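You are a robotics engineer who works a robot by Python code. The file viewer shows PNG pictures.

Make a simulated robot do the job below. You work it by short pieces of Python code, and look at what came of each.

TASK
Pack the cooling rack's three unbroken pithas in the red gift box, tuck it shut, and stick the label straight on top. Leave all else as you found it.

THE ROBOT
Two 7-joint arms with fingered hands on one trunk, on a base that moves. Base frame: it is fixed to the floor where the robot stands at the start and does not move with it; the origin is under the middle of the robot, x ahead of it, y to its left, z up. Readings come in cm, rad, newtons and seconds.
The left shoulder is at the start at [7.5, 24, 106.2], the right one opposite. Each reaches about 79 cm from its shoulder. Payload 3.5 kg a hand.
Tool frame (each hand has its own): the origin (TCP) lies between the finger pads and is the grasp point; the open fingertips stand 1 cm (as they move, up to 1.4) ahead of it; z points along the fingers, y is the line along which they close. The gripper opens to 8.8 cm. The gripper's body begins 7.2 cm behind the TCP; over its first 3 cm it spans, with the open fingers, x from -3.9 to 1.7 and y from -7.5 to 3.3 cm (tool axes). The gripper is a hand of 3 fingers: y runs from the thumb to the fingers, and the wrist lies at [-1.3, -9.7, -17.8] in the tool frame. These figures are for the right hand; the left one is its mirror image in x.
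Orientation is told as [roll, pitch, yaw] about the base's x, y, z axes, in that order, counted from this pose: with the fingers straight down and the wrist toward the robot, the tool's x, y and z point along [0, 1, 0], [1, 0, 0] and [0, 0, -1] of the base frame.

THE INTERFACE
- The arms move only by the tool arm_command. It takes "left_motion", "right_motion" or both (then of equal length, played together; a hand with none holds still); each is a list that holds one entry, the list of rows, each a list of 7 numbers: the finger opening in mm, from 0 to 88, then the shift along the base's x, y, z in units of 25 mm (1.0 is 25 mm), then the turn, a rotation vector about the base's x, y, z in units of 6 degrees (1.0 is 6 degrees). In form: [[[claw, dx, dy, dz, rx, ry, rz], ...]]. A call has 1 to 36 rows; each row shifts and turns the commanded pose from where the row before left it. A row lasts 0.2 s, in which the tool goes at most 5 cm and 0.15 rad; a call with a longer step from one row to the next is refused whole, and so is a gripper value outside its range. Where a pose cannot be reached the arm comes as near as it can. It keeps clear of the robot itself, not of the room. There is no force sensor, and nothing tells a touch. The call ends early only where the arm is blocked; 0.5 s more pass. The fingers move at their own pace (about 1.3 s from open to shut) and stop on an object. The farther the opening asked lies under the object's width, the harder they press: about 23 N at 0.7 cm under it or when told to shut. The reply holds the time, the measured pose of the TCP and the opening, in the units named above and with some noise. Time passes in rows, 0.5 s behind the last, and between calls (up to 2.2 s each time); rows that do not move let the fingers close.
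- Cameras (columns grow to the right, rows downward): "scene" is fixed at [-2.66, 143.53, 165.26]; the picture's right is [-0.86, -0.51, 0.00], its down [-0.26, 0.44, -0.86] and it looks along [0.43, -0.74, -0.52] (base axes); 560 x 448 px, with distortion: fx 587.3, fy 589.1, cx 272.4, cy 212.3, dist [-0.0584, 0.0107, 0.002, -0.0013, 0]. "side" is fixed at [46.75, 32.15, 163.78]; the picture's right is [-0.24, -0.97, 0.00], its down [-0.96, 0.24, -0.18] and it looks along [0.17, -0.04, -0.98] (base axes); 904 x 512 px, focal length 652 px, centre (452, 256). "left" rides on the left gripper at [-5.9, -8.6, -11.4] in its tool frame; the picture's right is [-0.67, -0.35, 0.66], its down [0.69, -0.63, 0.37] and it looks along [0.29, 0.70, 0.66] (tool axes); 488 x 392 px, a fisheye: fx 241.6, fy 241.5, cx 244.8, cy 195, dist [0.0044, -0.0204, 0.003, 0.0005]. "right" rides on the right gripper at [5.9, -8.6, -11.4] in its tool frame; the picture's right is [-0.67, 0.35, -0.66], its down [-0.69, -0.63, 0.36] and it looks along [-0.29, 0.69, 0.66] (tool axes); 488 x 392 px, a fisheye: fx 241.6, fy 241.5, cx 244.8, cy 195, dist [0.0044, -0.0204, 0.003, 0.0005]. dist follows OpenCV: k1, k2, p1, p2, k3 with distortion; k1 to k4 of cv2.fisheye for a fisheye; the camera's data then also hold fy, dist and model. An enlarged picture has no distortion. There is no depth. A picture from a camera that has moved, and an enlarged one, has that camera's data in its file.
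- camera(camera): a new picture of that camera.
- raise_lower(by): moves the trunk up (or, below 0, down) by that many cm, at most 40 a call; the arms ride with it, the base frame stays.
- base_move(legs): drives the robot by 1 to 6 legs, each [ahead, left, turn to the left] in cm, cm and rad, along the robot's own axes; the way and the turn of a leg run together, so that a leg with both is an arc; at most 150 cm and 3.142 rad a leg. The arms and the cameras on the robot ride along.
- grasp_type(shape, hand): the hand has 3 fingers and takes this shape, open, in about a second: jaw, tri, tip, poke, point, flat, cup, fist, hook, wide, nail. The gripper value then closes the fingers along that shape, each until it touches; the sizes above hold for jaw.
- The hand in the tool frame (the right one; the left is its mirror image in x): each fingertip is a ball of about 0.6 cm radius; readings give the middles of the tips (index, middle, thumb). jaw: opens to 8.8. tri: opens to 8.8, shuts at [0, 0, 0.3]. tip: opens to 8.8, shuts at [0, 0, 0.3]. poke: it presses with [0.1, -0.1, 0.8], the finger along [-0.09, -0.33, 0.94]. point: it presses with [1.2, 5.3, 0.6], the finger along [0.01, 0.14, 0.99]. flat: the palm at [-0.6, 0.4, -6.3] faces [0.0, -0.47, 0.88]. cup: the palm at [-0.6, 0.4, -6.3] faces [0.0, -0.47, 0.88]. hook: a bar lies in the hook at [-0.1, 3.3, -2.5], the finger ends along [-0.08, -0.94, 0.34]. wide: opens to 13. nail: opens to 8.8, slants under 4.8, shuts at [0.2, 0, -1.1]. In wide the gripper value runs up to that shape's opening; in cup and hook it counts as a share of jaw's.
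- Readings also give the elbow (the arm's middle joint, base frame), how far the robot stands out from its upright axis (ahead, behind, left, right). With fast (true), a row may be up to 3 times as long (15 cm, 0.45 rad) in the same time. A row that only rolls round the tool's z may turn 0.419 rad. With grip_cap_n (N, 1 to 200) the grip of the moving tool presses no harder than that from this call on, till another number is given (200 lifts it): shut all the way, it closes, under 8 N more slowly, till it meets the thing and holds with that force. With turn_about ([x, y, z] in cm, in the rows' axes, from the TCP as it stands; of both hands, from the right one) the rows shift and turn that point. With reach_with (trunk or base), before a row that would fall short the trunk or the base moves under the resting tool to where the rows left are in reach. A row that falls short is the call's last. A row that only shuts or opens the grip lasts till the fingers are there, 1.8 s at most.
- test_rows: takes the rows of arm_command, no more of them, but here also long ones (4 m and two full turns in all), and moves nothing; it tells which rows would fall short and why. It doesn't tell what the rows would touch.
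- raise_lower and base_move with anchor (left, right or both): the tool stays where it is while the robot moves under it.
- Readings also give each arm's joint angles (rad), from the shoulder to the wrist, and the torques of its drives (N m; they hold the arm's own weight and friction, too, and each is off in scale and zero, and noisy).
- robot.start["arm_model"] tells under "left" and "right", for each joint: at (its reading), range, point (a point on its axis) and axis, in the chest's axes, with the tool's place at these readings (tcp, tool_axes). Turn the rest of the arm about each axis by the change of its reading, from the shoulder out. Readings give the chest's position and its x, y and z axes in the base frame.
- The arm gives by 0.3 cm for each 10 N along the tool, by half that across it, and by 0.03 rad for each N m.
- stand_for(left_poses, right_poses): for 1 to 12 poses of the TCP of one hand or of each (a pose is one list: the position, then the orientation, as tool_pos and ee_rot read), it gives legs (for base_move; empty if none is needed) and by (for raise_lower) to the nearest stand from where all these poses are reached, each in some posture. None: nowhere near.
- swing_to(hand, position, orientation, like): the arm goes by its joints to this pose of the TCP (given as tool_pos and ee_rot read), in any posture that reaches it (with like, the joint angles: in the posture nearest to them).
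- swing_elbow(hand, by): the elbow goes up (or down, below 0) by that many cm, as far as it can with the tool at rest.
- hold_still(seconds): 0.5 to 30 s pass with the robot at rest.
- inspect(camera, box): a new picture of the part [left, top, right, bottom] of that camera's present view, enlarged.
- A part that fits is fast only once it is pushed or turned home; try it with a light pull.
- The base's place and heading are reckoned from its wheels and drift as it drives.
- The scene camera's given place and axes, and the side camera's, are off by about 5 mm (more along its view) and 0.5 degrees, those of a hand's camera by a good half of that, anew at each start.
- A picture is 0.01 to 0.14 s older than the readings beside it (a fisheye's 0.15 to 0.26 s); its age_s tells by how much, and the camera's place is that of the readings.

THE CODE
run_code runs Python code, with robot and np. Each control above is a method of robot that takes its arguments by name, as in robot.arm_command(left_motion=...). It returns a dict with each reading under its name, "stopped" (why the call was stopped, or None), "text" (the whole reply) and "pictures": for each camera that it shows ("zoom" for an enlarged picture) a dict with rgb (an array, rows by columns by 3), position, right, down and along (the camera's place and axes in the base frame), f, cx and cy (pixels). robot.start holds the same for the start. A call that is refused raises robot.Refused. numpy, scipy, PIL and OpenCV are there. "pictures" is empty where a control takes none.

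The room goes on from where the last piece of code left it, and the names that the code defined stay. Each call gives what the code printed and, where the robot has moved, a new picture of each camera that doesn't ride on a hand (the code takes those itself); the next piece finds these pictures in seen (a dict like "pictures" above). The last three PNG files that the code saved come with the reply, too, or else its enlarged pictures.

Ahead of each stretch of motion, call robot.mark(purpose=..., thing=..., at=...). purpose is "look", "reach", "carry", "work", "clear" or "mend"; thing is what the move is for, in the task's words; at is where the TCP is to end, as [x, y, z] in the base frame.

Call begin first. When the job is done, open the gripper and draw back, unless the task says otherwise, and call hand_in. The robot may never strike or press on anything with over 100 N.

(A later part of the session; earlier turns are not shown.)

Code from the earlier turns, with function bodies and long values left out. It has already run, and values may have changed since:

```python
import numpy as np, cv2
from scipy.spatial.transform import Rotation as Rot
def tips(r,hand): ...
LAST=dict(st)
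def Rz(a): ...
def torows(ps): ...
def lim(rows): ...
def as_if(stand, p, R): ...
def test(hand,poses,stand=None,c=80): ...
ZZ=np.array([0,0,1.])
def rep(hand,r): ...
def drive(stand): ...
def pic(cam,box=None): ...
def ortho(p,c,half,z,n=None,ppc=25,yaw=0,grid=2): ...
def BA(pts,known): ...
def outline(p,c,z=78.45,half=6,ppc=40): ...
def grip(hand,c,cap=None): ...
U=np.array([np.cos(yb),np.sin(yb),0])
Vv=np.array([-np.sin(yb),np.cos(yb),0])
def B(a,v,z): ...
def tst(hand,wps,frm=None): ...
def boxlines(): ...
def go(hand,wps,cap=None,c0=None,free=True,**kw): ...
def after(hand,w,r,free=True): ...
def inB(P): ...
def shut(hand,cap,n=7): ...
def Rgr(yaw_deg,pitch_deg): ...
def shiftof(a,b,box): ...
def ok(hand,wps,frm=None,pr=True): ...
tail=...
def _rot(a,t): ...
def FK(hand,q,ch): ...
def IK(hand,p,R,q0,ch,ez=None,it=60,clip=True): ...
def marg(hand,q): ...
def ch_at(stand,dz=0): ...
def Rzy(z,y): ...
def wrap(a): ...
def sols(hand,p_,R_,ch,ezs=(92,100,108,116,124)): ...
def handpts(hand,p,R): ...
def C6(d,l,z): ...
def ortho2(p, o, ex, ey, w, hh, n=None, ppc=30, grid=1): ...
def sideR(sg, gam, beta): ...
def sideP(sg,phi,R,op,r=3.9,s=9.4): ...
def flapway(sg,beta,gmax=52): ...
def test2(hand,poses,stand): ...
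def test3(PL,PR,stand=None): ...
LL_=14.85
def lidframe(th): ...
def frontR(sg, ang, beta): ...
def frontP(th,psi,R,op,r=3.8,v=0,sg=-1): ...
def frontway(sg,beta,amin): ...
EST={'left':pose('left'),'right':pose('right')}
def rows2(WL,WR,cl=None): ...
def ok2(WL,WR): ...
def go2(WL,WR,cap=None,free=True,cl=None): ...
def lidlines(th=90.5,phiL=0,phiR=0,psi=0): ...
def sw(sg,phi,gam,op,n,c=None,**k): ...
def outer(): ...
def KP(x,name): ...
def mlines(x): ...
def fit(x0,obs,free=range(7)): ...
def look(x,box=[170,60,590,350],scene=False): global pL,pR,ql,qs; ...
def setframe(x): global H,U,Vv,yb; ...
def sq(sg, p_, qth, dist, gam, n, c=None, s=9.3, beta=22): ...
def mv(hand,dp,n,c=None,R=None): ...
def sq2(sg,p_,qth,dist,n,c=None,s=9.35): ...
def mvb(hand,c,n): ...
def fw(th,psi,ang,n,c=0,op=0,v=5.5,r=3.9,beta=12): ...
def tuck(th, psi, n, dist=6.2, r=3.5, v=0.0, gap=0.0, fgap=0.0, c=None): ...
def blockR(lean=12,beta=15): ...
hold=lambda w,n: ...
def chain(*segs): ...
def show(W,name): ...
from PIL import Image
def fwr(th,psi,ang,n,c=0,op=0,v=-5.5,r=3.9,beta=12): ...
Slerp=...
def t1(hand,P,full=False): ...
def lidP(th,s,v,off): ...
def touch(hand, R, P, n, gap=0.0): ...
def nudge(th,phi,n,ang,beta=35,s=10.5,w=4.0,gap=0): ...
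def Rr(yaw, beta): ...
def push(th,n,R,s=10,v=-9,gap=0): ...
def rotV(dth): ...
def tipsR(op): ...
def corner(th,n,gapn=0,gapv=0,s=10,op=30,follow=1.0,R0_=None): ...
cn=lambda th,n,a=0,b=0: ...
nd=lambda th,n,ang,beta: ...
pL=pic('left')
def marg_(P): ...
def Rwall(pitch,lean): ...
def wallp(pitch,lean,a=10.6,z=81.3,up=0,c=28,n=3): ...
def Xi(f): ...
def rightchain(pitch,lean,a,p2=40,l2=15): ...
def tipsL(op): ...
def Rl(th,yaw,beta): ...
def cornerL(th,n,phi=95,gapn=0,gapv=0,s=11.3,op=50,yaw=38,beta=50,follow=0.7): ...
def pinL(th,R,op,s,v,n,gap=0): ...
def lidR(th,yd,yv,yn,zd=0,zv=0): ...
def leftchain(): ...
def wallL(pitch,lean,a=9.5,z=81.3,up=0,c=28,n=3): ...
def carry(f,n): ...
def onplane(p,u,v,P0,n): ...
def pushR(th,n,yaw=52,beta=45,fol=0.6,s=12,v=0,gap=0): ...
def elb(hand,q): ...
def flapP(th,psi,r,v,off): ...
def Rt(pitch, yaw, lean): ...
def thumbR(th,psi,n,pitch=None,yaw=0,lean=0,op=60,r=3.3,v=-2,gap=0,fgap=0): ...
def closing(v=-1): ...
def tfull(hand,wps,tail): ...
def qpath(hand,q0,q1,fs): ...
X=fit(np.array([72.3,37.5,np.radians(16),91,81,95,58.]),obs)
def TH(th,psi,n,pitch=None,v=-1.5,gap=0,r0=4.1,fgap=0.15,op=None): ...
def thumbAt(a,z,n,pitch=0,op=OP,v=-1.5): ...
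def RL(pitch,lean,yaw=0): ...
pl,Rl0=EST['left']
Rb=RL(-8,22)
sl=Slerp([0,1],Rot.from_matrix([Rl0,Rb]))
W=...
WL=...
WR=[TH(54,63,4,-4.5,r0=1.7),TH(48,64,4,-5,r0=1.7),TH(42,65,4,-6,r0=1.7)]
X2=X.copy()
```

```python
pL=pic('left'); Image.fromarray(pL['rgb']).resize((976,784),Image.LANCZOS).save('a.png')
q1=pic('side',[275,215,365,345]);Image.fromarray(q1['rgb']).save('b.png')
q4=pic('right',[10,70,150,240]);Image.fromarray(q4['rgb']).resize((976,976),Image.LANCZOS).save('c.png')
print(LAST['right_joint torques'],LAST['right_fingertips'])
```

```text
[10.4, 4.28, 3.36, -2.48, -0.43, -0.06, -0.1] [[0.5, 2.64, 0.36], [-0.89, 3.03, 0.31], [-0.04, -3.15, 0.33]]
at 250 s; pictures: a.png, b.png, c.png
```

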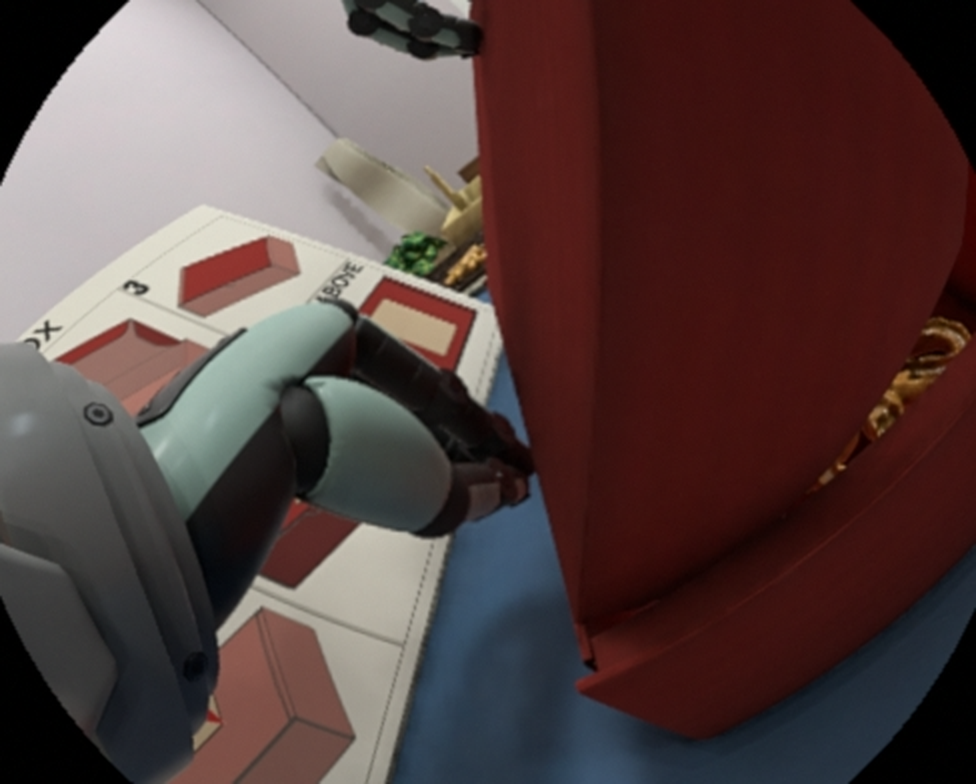

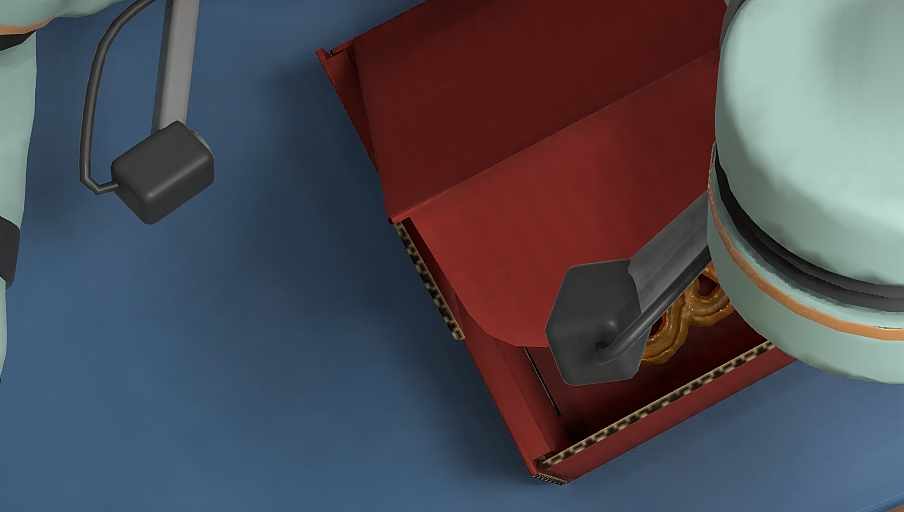

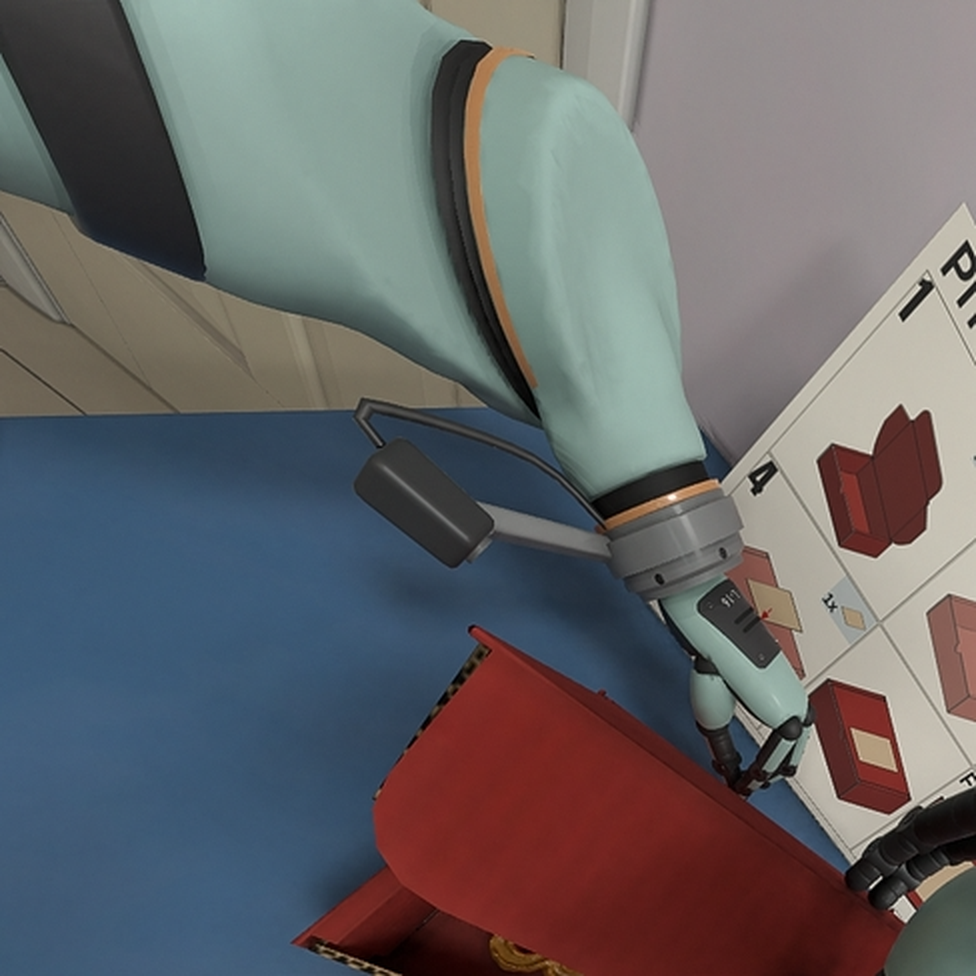

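```python
q3=pic('left',[280,200,460,350]);Image.fromarray(q3['rgb']).resize((976,784),Image.LANCZOS).save('a.png')
q5=pic('side',[430,130,510,215]);Image.fromarray(q5['rgb']).save('b.png')
q6=pic('scene',[230,190,300,260]);Image.fromarray(q6['rgb']).resize((1120,896),Image.LANCZOS).save('c.png')
obs=[((q1,318,50),('box',-0.25,11.55,0)),((q1,534,474),('box',15.1,11.55,0)),((q1,389,219),('lid',14.85,10.6)),((q1,459,339),('flap',1,5.37,12.5)),
 ((ql,541,103),('box',-0.25,-11.55,0)),((ql,598,173),('lid',14.85,-10.6)),((qs,777/2,430/2),('box',15.1,-11.55,0)),((qs,505/2,428/2),('lid',14.85,10.6)),((qs,633/2,478/2),('front',5.65,8.0)),((qs,727/2,303/2),('front',5.65,-8.0)),((q4,293/2,943/2),('box',15.1,11.55,0)),((q4,470/2,628/2),('lid',14.85,10.6)),((q4,376/2,798/2),('flap',1,5.37,12.5))]
X3=fit(np.r_[X[:3],53,85,95,85],obs)
```

```text
fit hinge [72.24 37.3 ] yaw 14.1 lid,L,R,front [54.1 85.3 95.  88.1] res [0.18 0.18 0.12 0.04 0.22 0.09 0.06 0.06 0.06 0.04 0.2  0.14 0.21]
at 250 s; pictures: a.png, b.png, c.png
```

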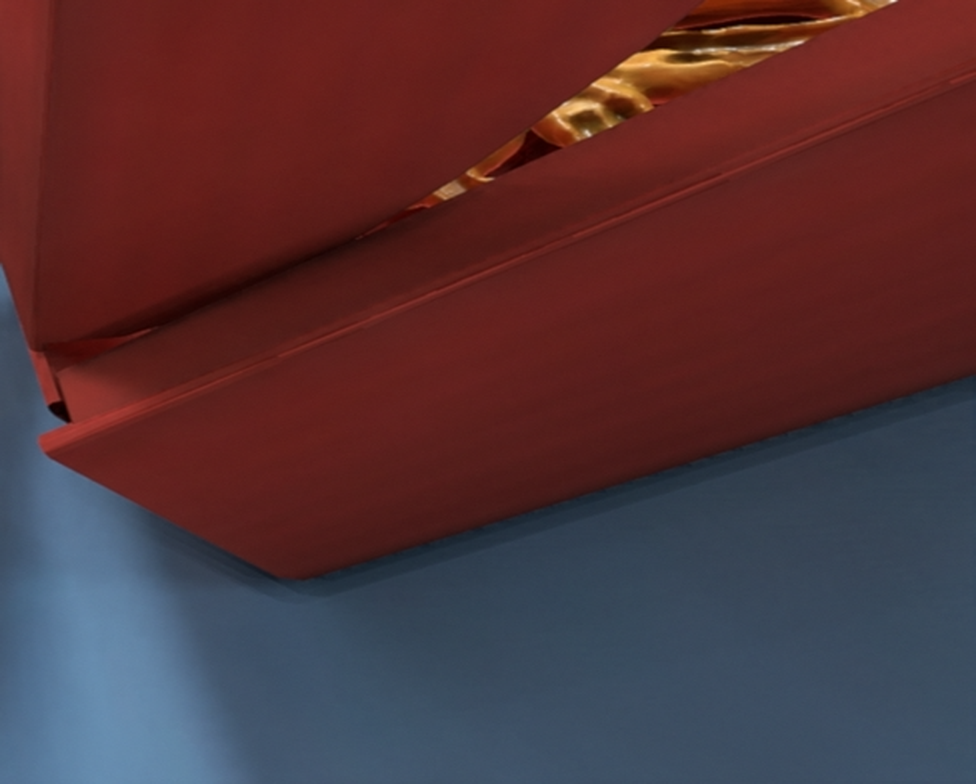

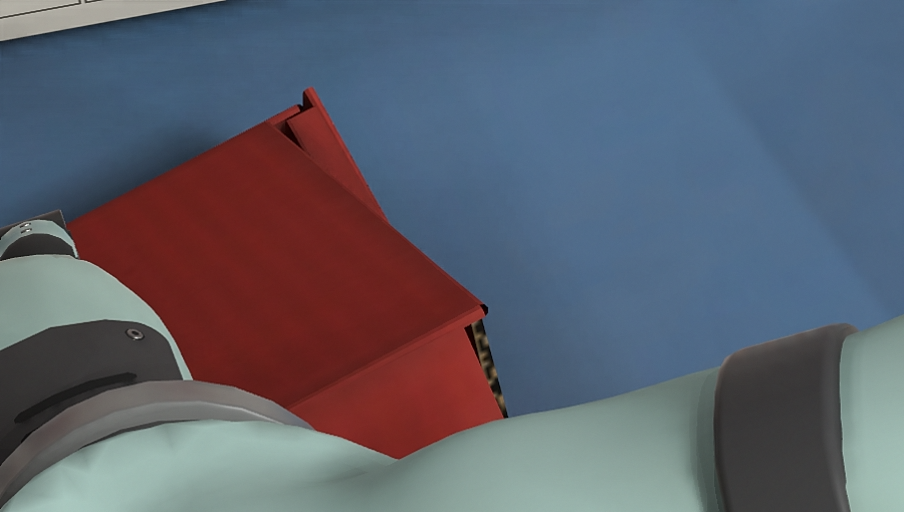

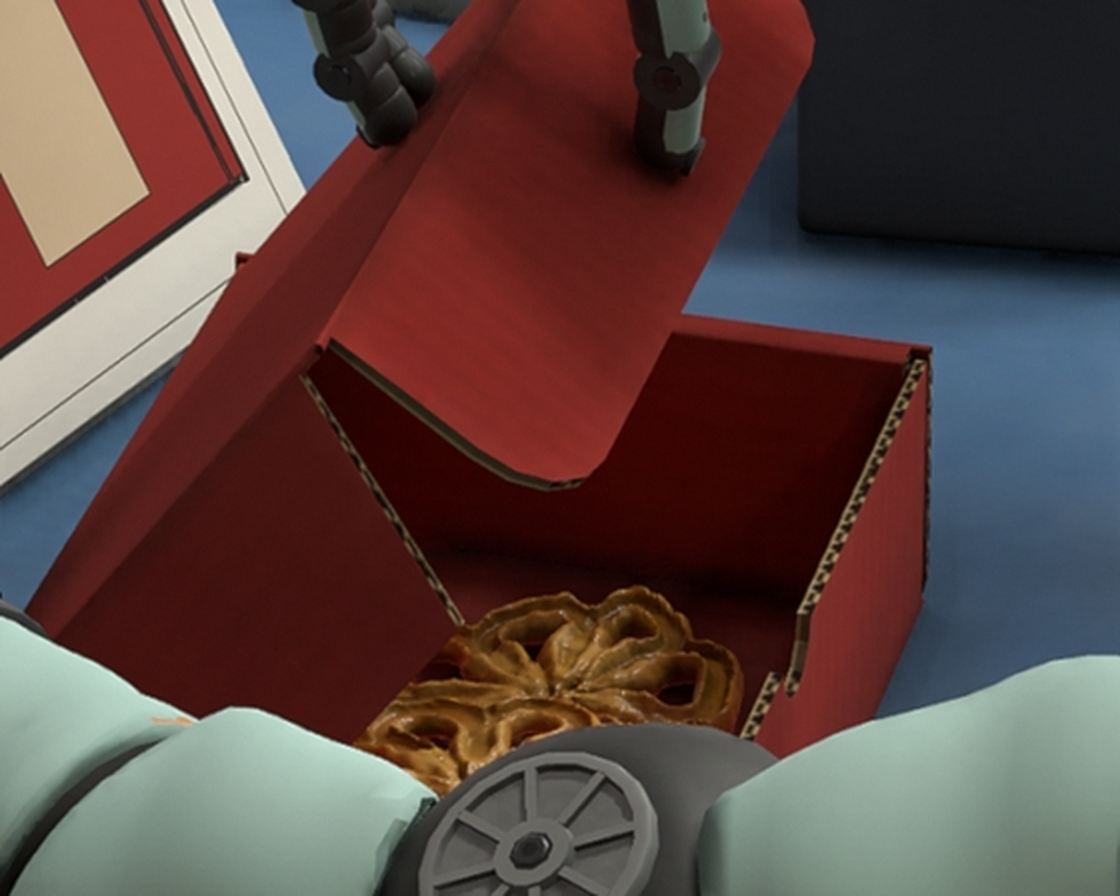

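```python
X=X3.copy(); setframe(X); YW=4.6-np.degrees(X[2])
def rel(P,th,psi):
    d,n=lidframe(th-psi); q=P-lidP(th,LL_,0,0); return round(q@d,2),round(q@n,2)
def rell(P,th):
    d,n=lidframe(th); q=P-lidP(th,0,0,0); return round(q@d,2),round(q@n,2)
Tp=tips(LAST,'right'); print('thumb r,off',rel(Tp[2],X[3],X[6]),'fingers s,off',rell(Tp[0],X[3]),rell(Tp[1],X[3]),inB(Tp[2]))
def TK(th,psi,r,op,n,fgap=-0.05,gap=-0.05):
    w=thumbR(th,psi,n,None,yaw=YW,op=op,r=r,v=-1.3,gap=gap,fgap=fgap); print((th,psi,r,op),inB(w[0]),thumbR.i); return w
TK(54,88,4.3,48,1)
WR=[TK(50,89,4.15,54,2),TK(46,90,4.0,60,2),TK(40,93,3.8,60,3)]
tail=[TK(31,101,3.55,60,3),TK(24,108,3.35,60,3),TK(17,104,3.25,60,3)]
print(tfull('right',WR,tail))
WL=[(touch('left',Rb,B(-0.4,2.2,80.9),U,0.15),Rb,0,3),(touch('left',Rb,B(-0.4,2.2,80.9),U,0.15),Rb,0,4)]
print(inB(WL[0][0]),inB(EST['left'][0]))
assert ok2(WL,WR)
robot.mark(purpose='work',thing='lower the lid of the gift box',at=[float(x) for x in WR[-1][0]])
go2(WL,WR,cap=12)
print('L tips',[inB(t) for t in tips(LAST,'left')],'R tips',[inB(t) for t in tips(LAST,'right')])
X2=X.copy();X2[3]=40;X2[6]=93;X2[4]=87
look(X2,[240,90,560,360],scene=True)
```

```text
thumb r,off (np.float64(3.88), np.float64(0.42)) fingers s,off (np.float64(11.51), np.float64(0.44)) (np.float64(11.45), np.float64(0.59)) [11.97 -1.51 92.8 ]
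Traceback (most recent call last):
  File "code145", line 9, in <module>
    TK(54,88,4.3,48,1)
    ~~^^^^^^^^^^^^^^^^
  File "code145", line 8, in TK
    w=thumbR(th,psi,n,None,yaw=YW,op=op,r=r,v=-1.3,gap=gap,fgap=fgap); print((th,psi,r,op),inB(w[0]),thumbR.i); return w
  File "code122", line 14, in thumbR
    if pitch is None: pitch=brentq(lambda p:fg(p)-fgap,-70,70)
                            ~~~~~~^^^^^^^^^^^^^^^^^^^^^^^^^^^^
ValueError: f(a) and f(b) must have different signs
at 250 s; pictures: none, as the robot has not moved
```

```python
from scipy.optimize import brentq
def TK(th,psi,r,op,n,foff=0.48,toff=0.48,v=-1.5):
    Tt=flapP(th,psi,r,v,toff); d,nn=lidframe(th); T_=tipsR(op)
    def fg(p):
        F=(T_[:2]-T_[2])@Rt(p,YW,0).T+Tt-lidP(th,0,0,0); return min(F@nn)-foff
    p=brentq(fg,-35,50); R=Rt(p,YW,0); P=Tt-R@T_[2]
    print((th,psi,r,op),inB(P),'pitch',round(p,1),'finger',rell(P+R@T_[0],th),'thumb',inB(Tt)); return (P,R,op,n)
TK(54,88,3.9,47,1);print(inB(EST['right'][0]))
WR=[TK(50,89,3.85,54,2),TK(46,90,3.8,60,2),TK(40,93,3.7,60,3)]
tail=[TK(31,101,3.5,60,3),TK(24,108,3.35,60,3),TK(17,104,3.25,60,3)]
print(tfull('right',WR,tail))
WL=[(touch('left',Rb,B(-0.4,2.2,80.9),U,0.15),Rb,0,3),(touch('left',Rb,B(-0.4,2.2,80.9),U,0.15),Rb,0,4)]
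print(inB(WL[0][0]),inB(EST['left'][0]))
assert ok2(WL,WR)
robot.mark(purpose='work',thing='lower the lid of the gift box',at=[float(x) for x in WR[-1][0]])
go2(WL,WR,cap=12)
print('L tips',[inB(t) for t in tips(LAST,'left')],'R tips',[inB(t) for t in tips(LAST,'right')])
X2=X.copy();X2[3]=40;X2[6]=93;X2[4]=87
look(X2,[240,90,560,360],scene=True)
```

```text
(54, 88, 3.9, 47) [ 9.02 -2.06 92.92] pitch -3.5 finger (np.float64(11.71), np.float64(0.61)) thumb [12.03 -1.5  92.83]
[ 8.82 -1.98 92.77]
(50, 89, 3.85, 54) [ 9.29 -2.12 91.79] pitch -6.9 finger (np.float64(10.59), np.float64(0.61)) thumb [12.64 -1.5  91.93]
(46, 90, 3.8, 60) [ 9.54 -2.17 90.77] pitch -7.6 finger (np.float64(9.71), np.float64(0.6)) thumb [13.18 -1.5  90.99]
(40, 93, 3.7, 60) [10.14 -2.17 89.59] pitch -2.5 finger (np.float64(9.45), np.float64(0.6)) thumb [13.79 -1.5  89.48]
(31, 101, 3.5, 60) [10.57 -2.17 87.68] pitch 4.6 finger (np.float64(8.82), np.float64(0.59)) thumb [14.18 -1.5  87.12]
(24, 108, 3.35, 60) [10.65 -2.17 86.24] pitch 9.7 finger (np.float64(8.31), np.float64(0.59)) thumb [14.19 -1.5  85.36]
(17, 104, 3.25, 60) [11.23 -2.17 84.99] pitch 16.0 finger (np.float64(8.52), np.float64(0.59)) thumb [14.65 -1.5  83.72]
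((7, np.float64(0.68), np.float64(0.044)), 'every row is in reach')
[-1.64  2.88 80.88] [-2.3   2.97 80.87]
(7, np.float64(0.32), np.float64(0.001)) (7, np.float64(0.68), np.float64(0.044)) every row is in reach
left stopped None pos [73.11 40.58 80.87] err [-0.01  0.09 -0.01] roterr [-0.1  -0.06 -0.23] w 0.0 q [ 1.33  0.56 -0.84  0.85 -1.42  1.32  1.59]
right stopped None pos [62.95 32.65 89.5 ] err [ 0.02 -0.07 -0.09] roterr [0.22 0.27 0.15] w 6.16 q [ 2.15  0.75 -1.77  1.91 -2.32  1.42 -1.75]
L tips [array([-1.16,  2.72, 80.64]), array([-2.49,  2.71, 80.5 ]), array([-1.92,  2.85, 80.72])] R tips [array([ 6.97, -2.26, 89.01]), array([ 6.72, -3.73, 88.99]), array([13.91, -1.59, 89.29])]
at 253 s; pictures: scene, side, a.png, b.png, c.png
```

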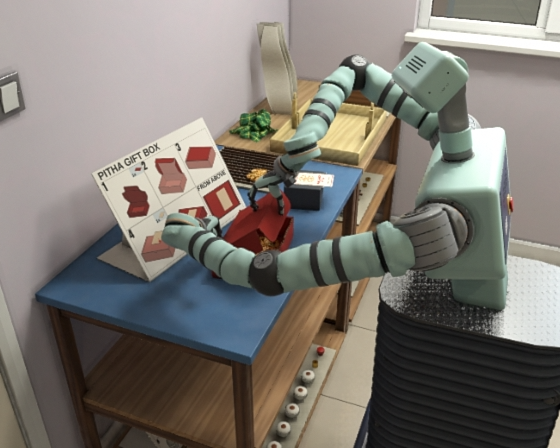

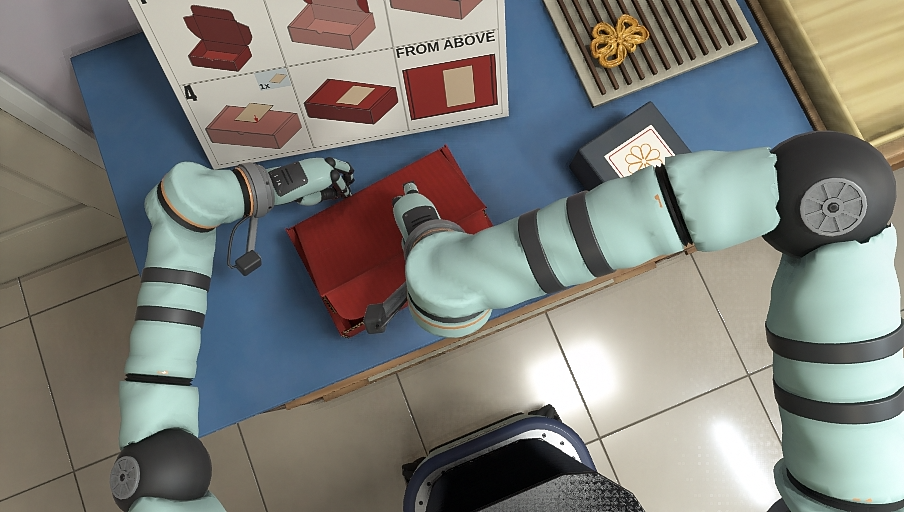

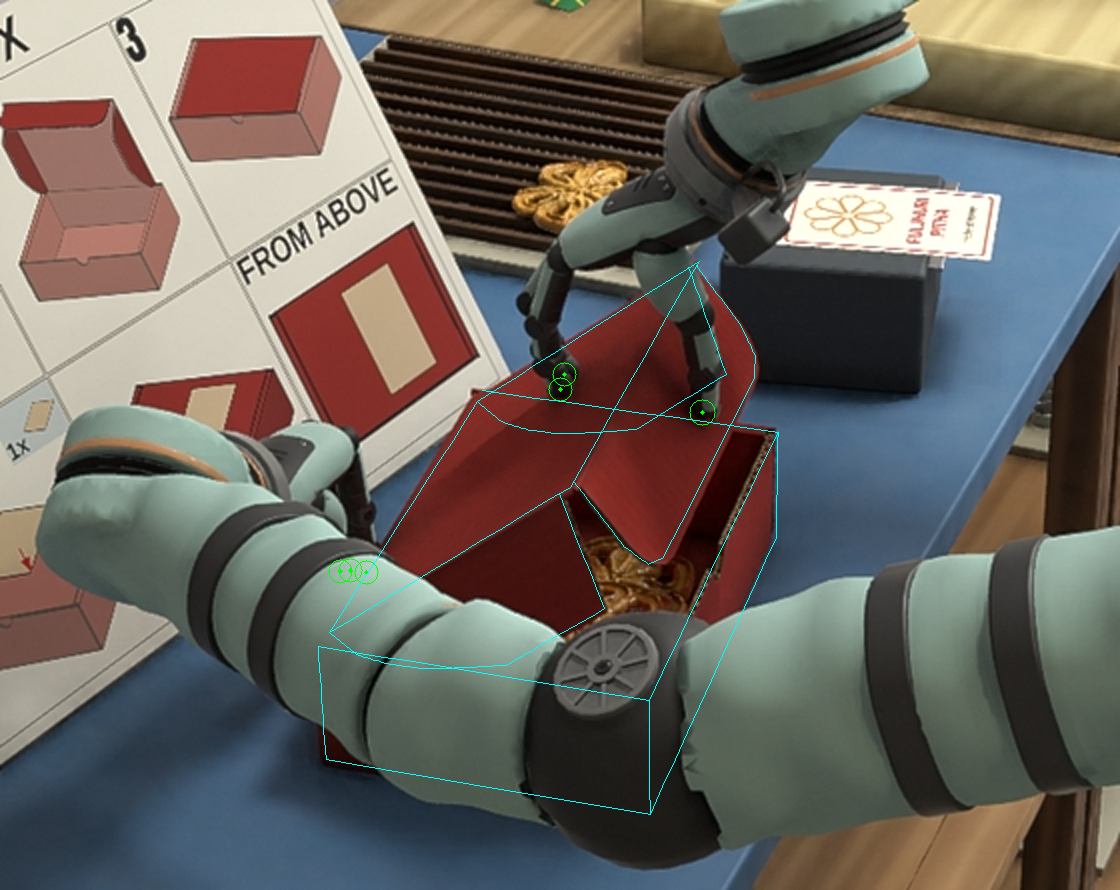

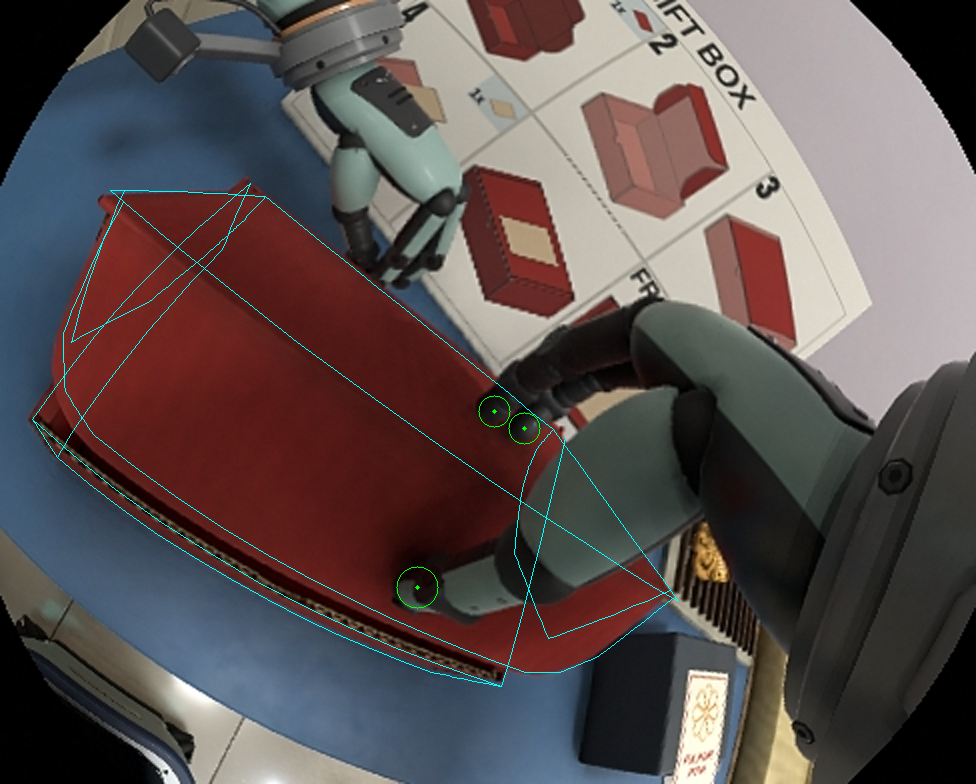

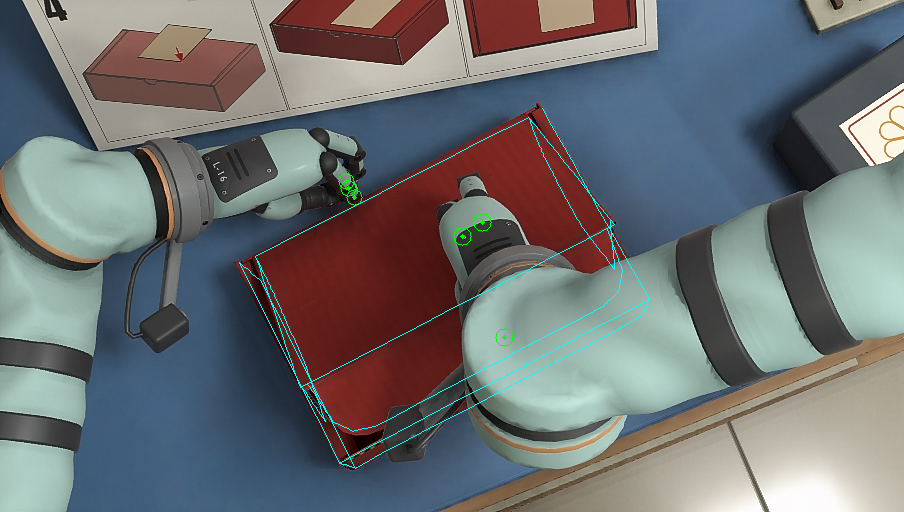

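```python
WR=[TK(33,100,3.55,60,3),TK(26,108,3.35,60,3)]
assert ok('right',WR)
robot.mark(purpose='work',thing='tuck the front flap into the gift box',at=[float(x) for x in TK(17,104,3.25,60,3)[0]])
go('right',WR)
print('L tips',[inB(t) for t in tips(LAST,'left')],'R tips',[inB(t) for t in tips(LAST,'right')])
X2=X.copy();X2[3]=26;X2[6]=108;X2[4]=87
look(X2,[240,90,560,360],scene=True)
```

```text
(33, 100, 3.55, 60) [10.46 -2.17 88.07] pitch 3.1 finger (np.float64(8.91), np.float64(0.6)) thumb [14.08 -1.5  87.61]
(26, 108, 3.35, 60) [10.52 -2.17 86.61] pitch 7.7 finger (np.float64(8.31), np.float64(0.59)) thumb [14.09 -1.5  85.86]
(6, np.float64(0.62), np.float64(0.041)) every row is in reach
(17, 104, 3.25, 60) [11.23 -2.17 84.99] pitch 16.0 finger (np.float64(8.52), np.float64(0.59)) thumb [14.65 -1.5  83.72]
right stopped None pos [62.49 32.54 86.88] err [-0.08 -0.09  0.27] roterr [-0.11 -0.29  0.11] w 5.82 q [ 2.14  0.7  -1.87  2.03 -2.65  1.48 -1.48]
L tips [array([-1.13,  2.82, 80.63]), array([-2.6 ,  2.42, 80.51]), array([-1.94,  2.94, 80.69])] R tips [array([ 7.57, -2.2 , 87.  ]), array([ 7.34, -3.76, 87.  ]), array([14.44, -1.5 , 86.09])]
at 257 s; pictures: scene, side, a.png, b.png, c.png
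```

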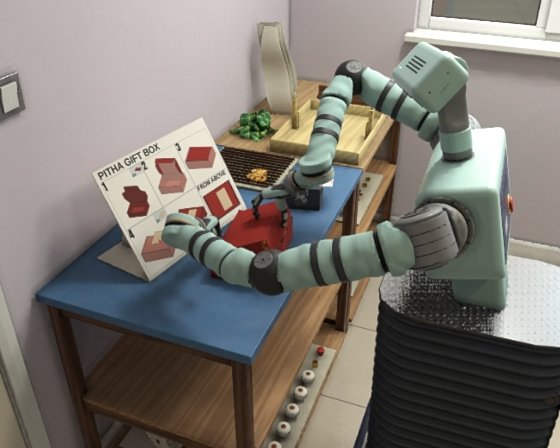

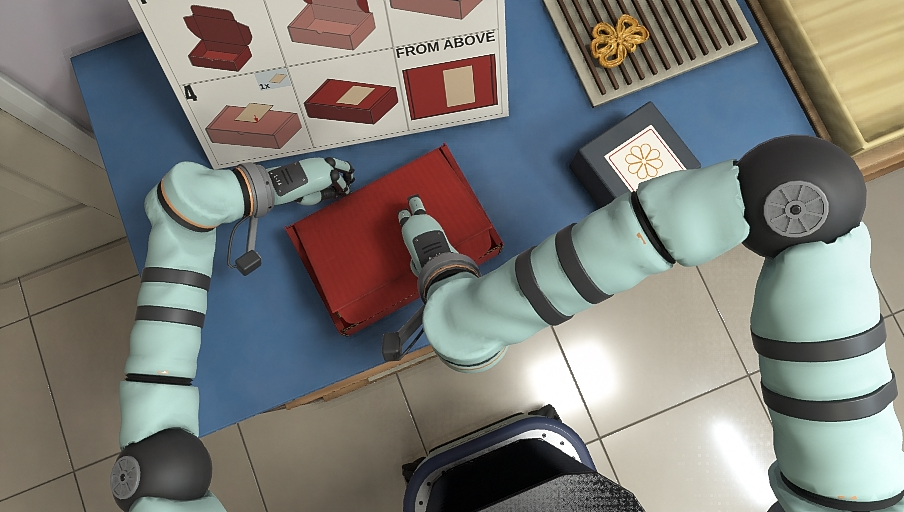

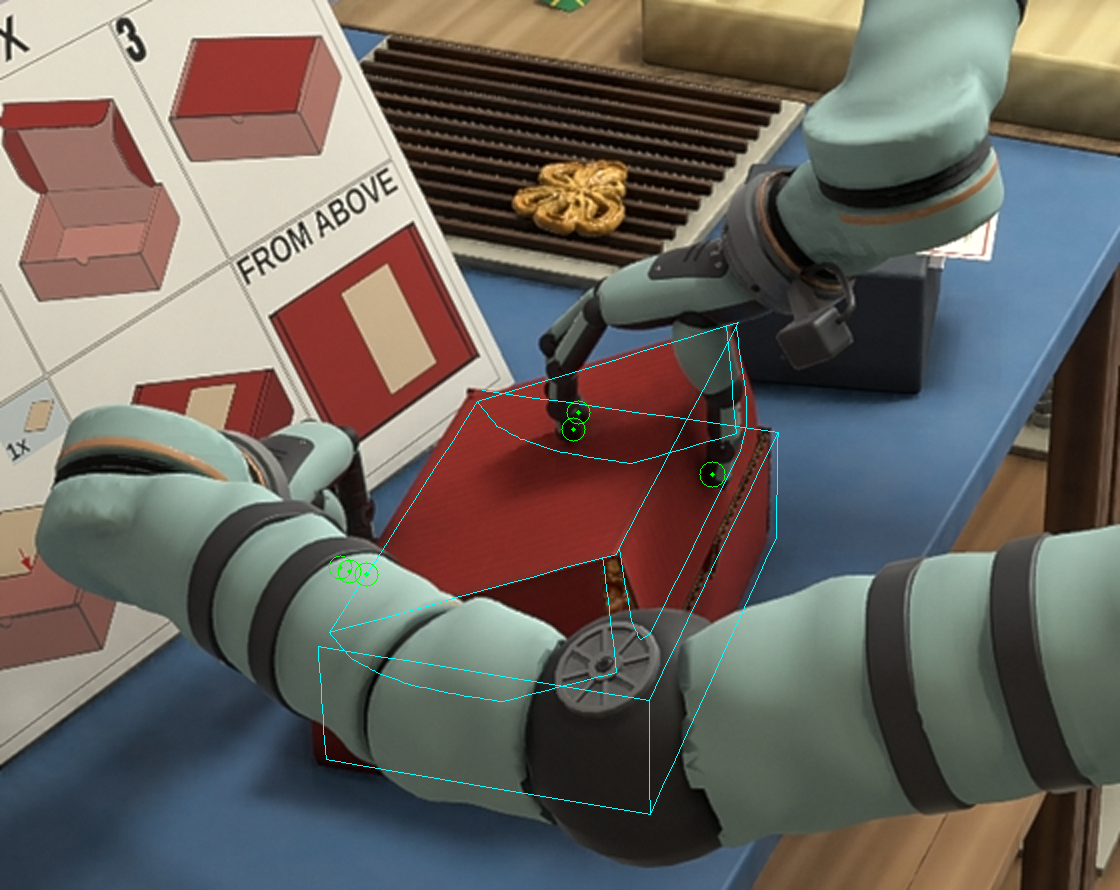

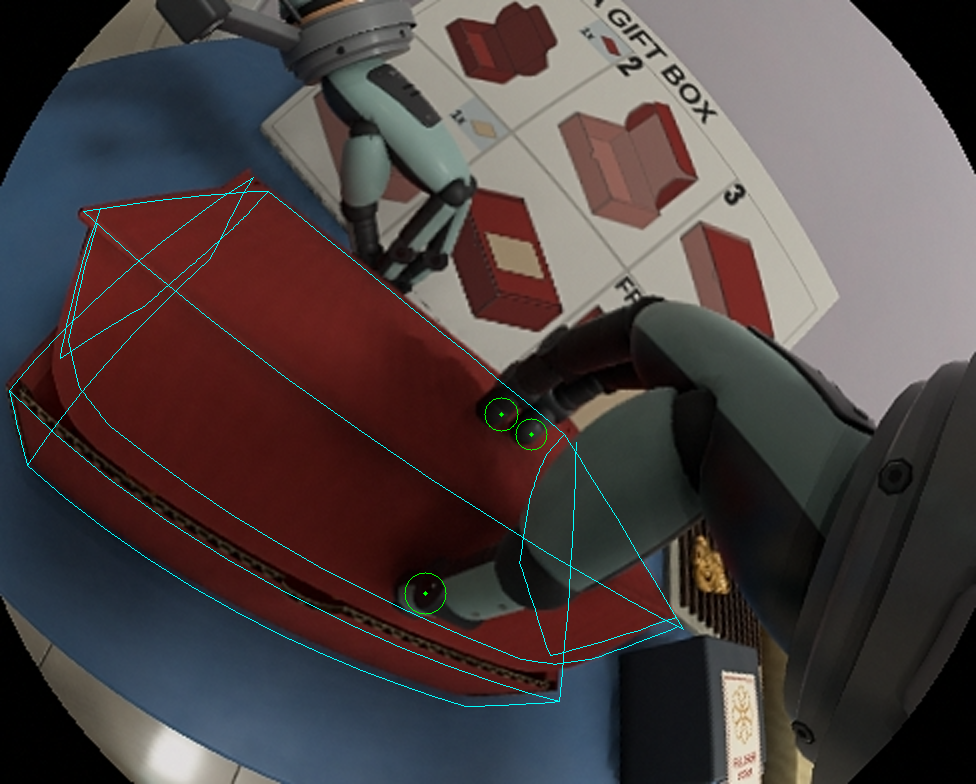

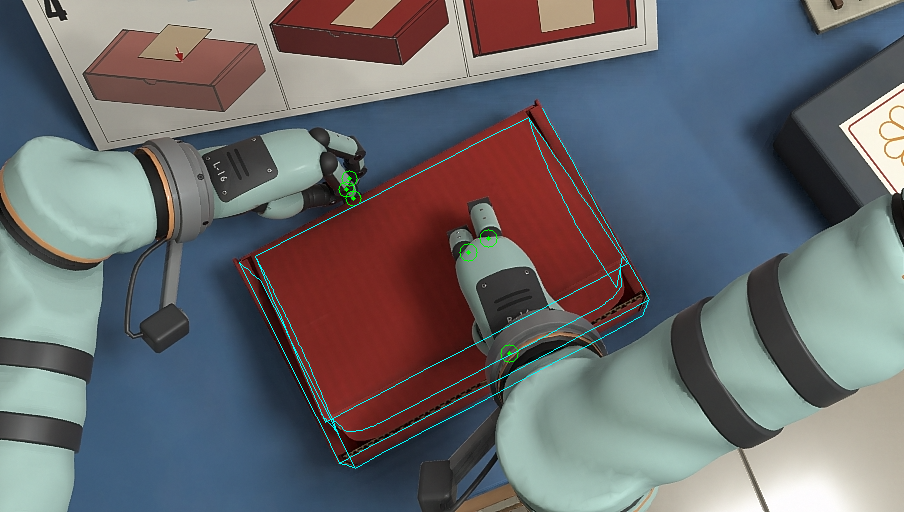

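```python
q1=pic('side',[315,285,405,345]);Image.fromarray(q1['rgb']).save('a.png')
q5=pic('side',[455,215,525,275]);Image.fromarray(q5['rgb']).save('b.png')
q6=pic('scene',[255,205,305,260]);Image.fromarray(q6['rgb']).resize((1120,896),Image.LANCZOS).save('c.png')
```

```text
at 260 s; pictures: a.png, b.png, c.png
```

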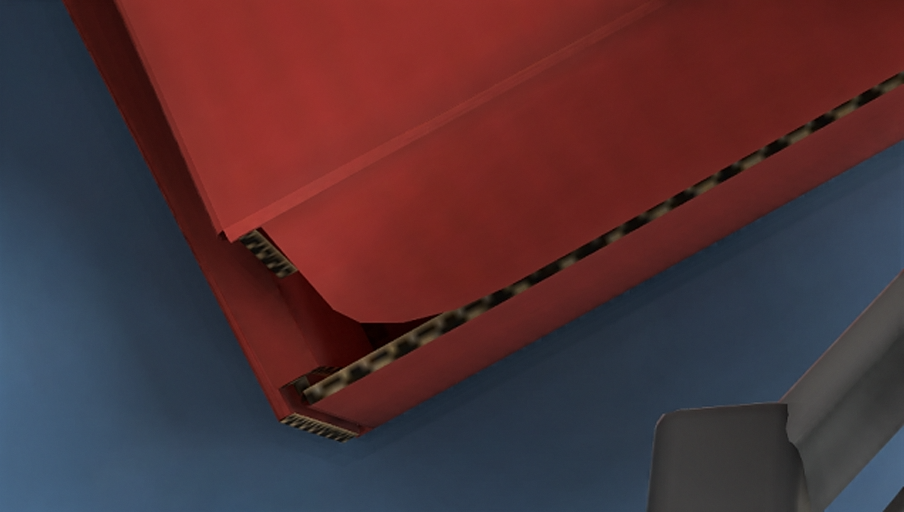

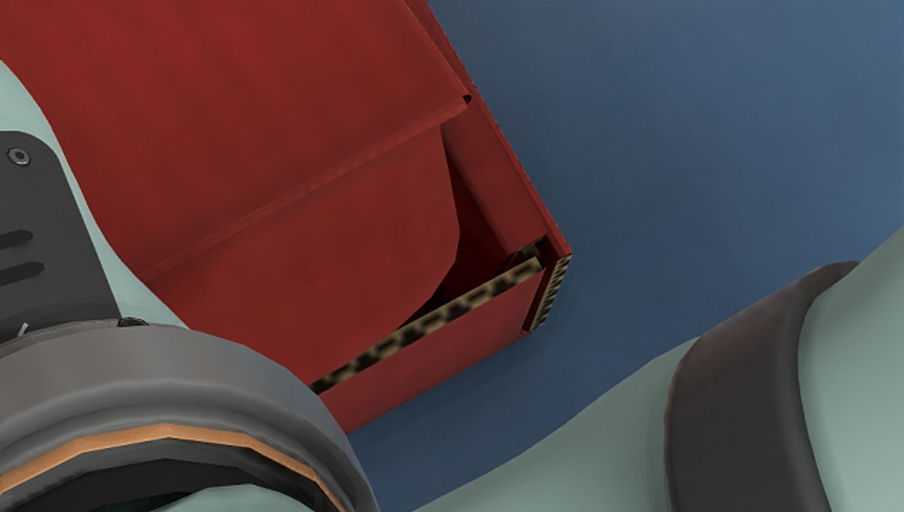

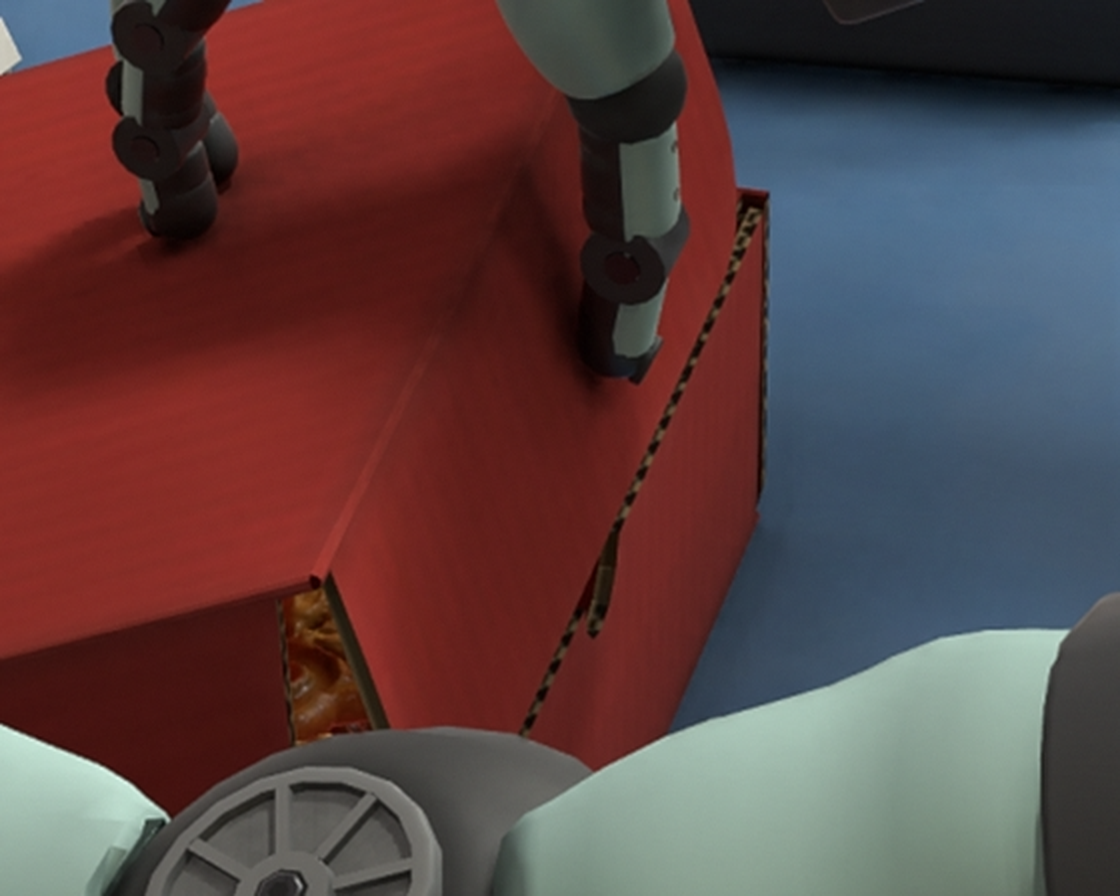

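```python
X[:2]+=0.3*U[:2]; setframe(X)
WR=[TK(25.3,111,3.2,60,2),TK(21,110,3.15,60,3),TK(17.5,106,3.1,60,2)]
assert ok('right',WR)
go('right',WR)
print('L tips',[inB(t) for t in tips(LAST,'left')],'R tips',[inB(t) for t in tips(LAST,'right')])
q1=pic('side',[315,285,405,345]);Image.fromarray(q1['rgb']).save('a.png')
q5=pic('side',[455,215,525,275]);Image.fromarray(q5['rgb']).save('b.png')
q6=pic('scene',[255,205,305,260]);Image.fromarray(q6['rgb']).resize((1120,896),Image.LANCZOS).save('c.png')
```

```text
(25.3, 111, 3.2, 60) [10.36 -2.17 86.48] pitch 6.7 finger (np.float64(8.07), np.float64(0.59)) thumb [13.94 -1.5  85.79]
(21, 110, 3.15, 60) [10.67 -2.17 85.72] pitch 10.6 finger (np.float64(8.12), np.float64(0.59)) thumb [14.2  -1.5  84.78]
(17.5, 106, 3.1, 60) [11.06 -2.17 85.12] pitch 14.0 finger (np.float64(8.35), np.float64(0.59)) thumb [14.52 -1.5  83.98]
(7, np.float64(0.43), np.float64(0.036)) every row is in reach
right stopped None pos [62.34 32.7  85.56] err [0.01 0.13 0.44] roterr [ 0.28 -0.24  0.16] w 6.16 q [ 2.12  0.66 -1.93  2.08 -2.85  1.55 -1.35]
L tips [array([-0.84,  2.94, 80.65]), array([-2.23,  2.41, 80.4 ]), array([-1.62,  2.81, 80.78])] R tips [array([ 7.65, -2.06, 86.13]), array([ 7.37, -3.59, 86.18]), array([14.76, -1.52, 84.42])]
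at 265 s; pictures: scene, side, a.png, b.png, c.png
```

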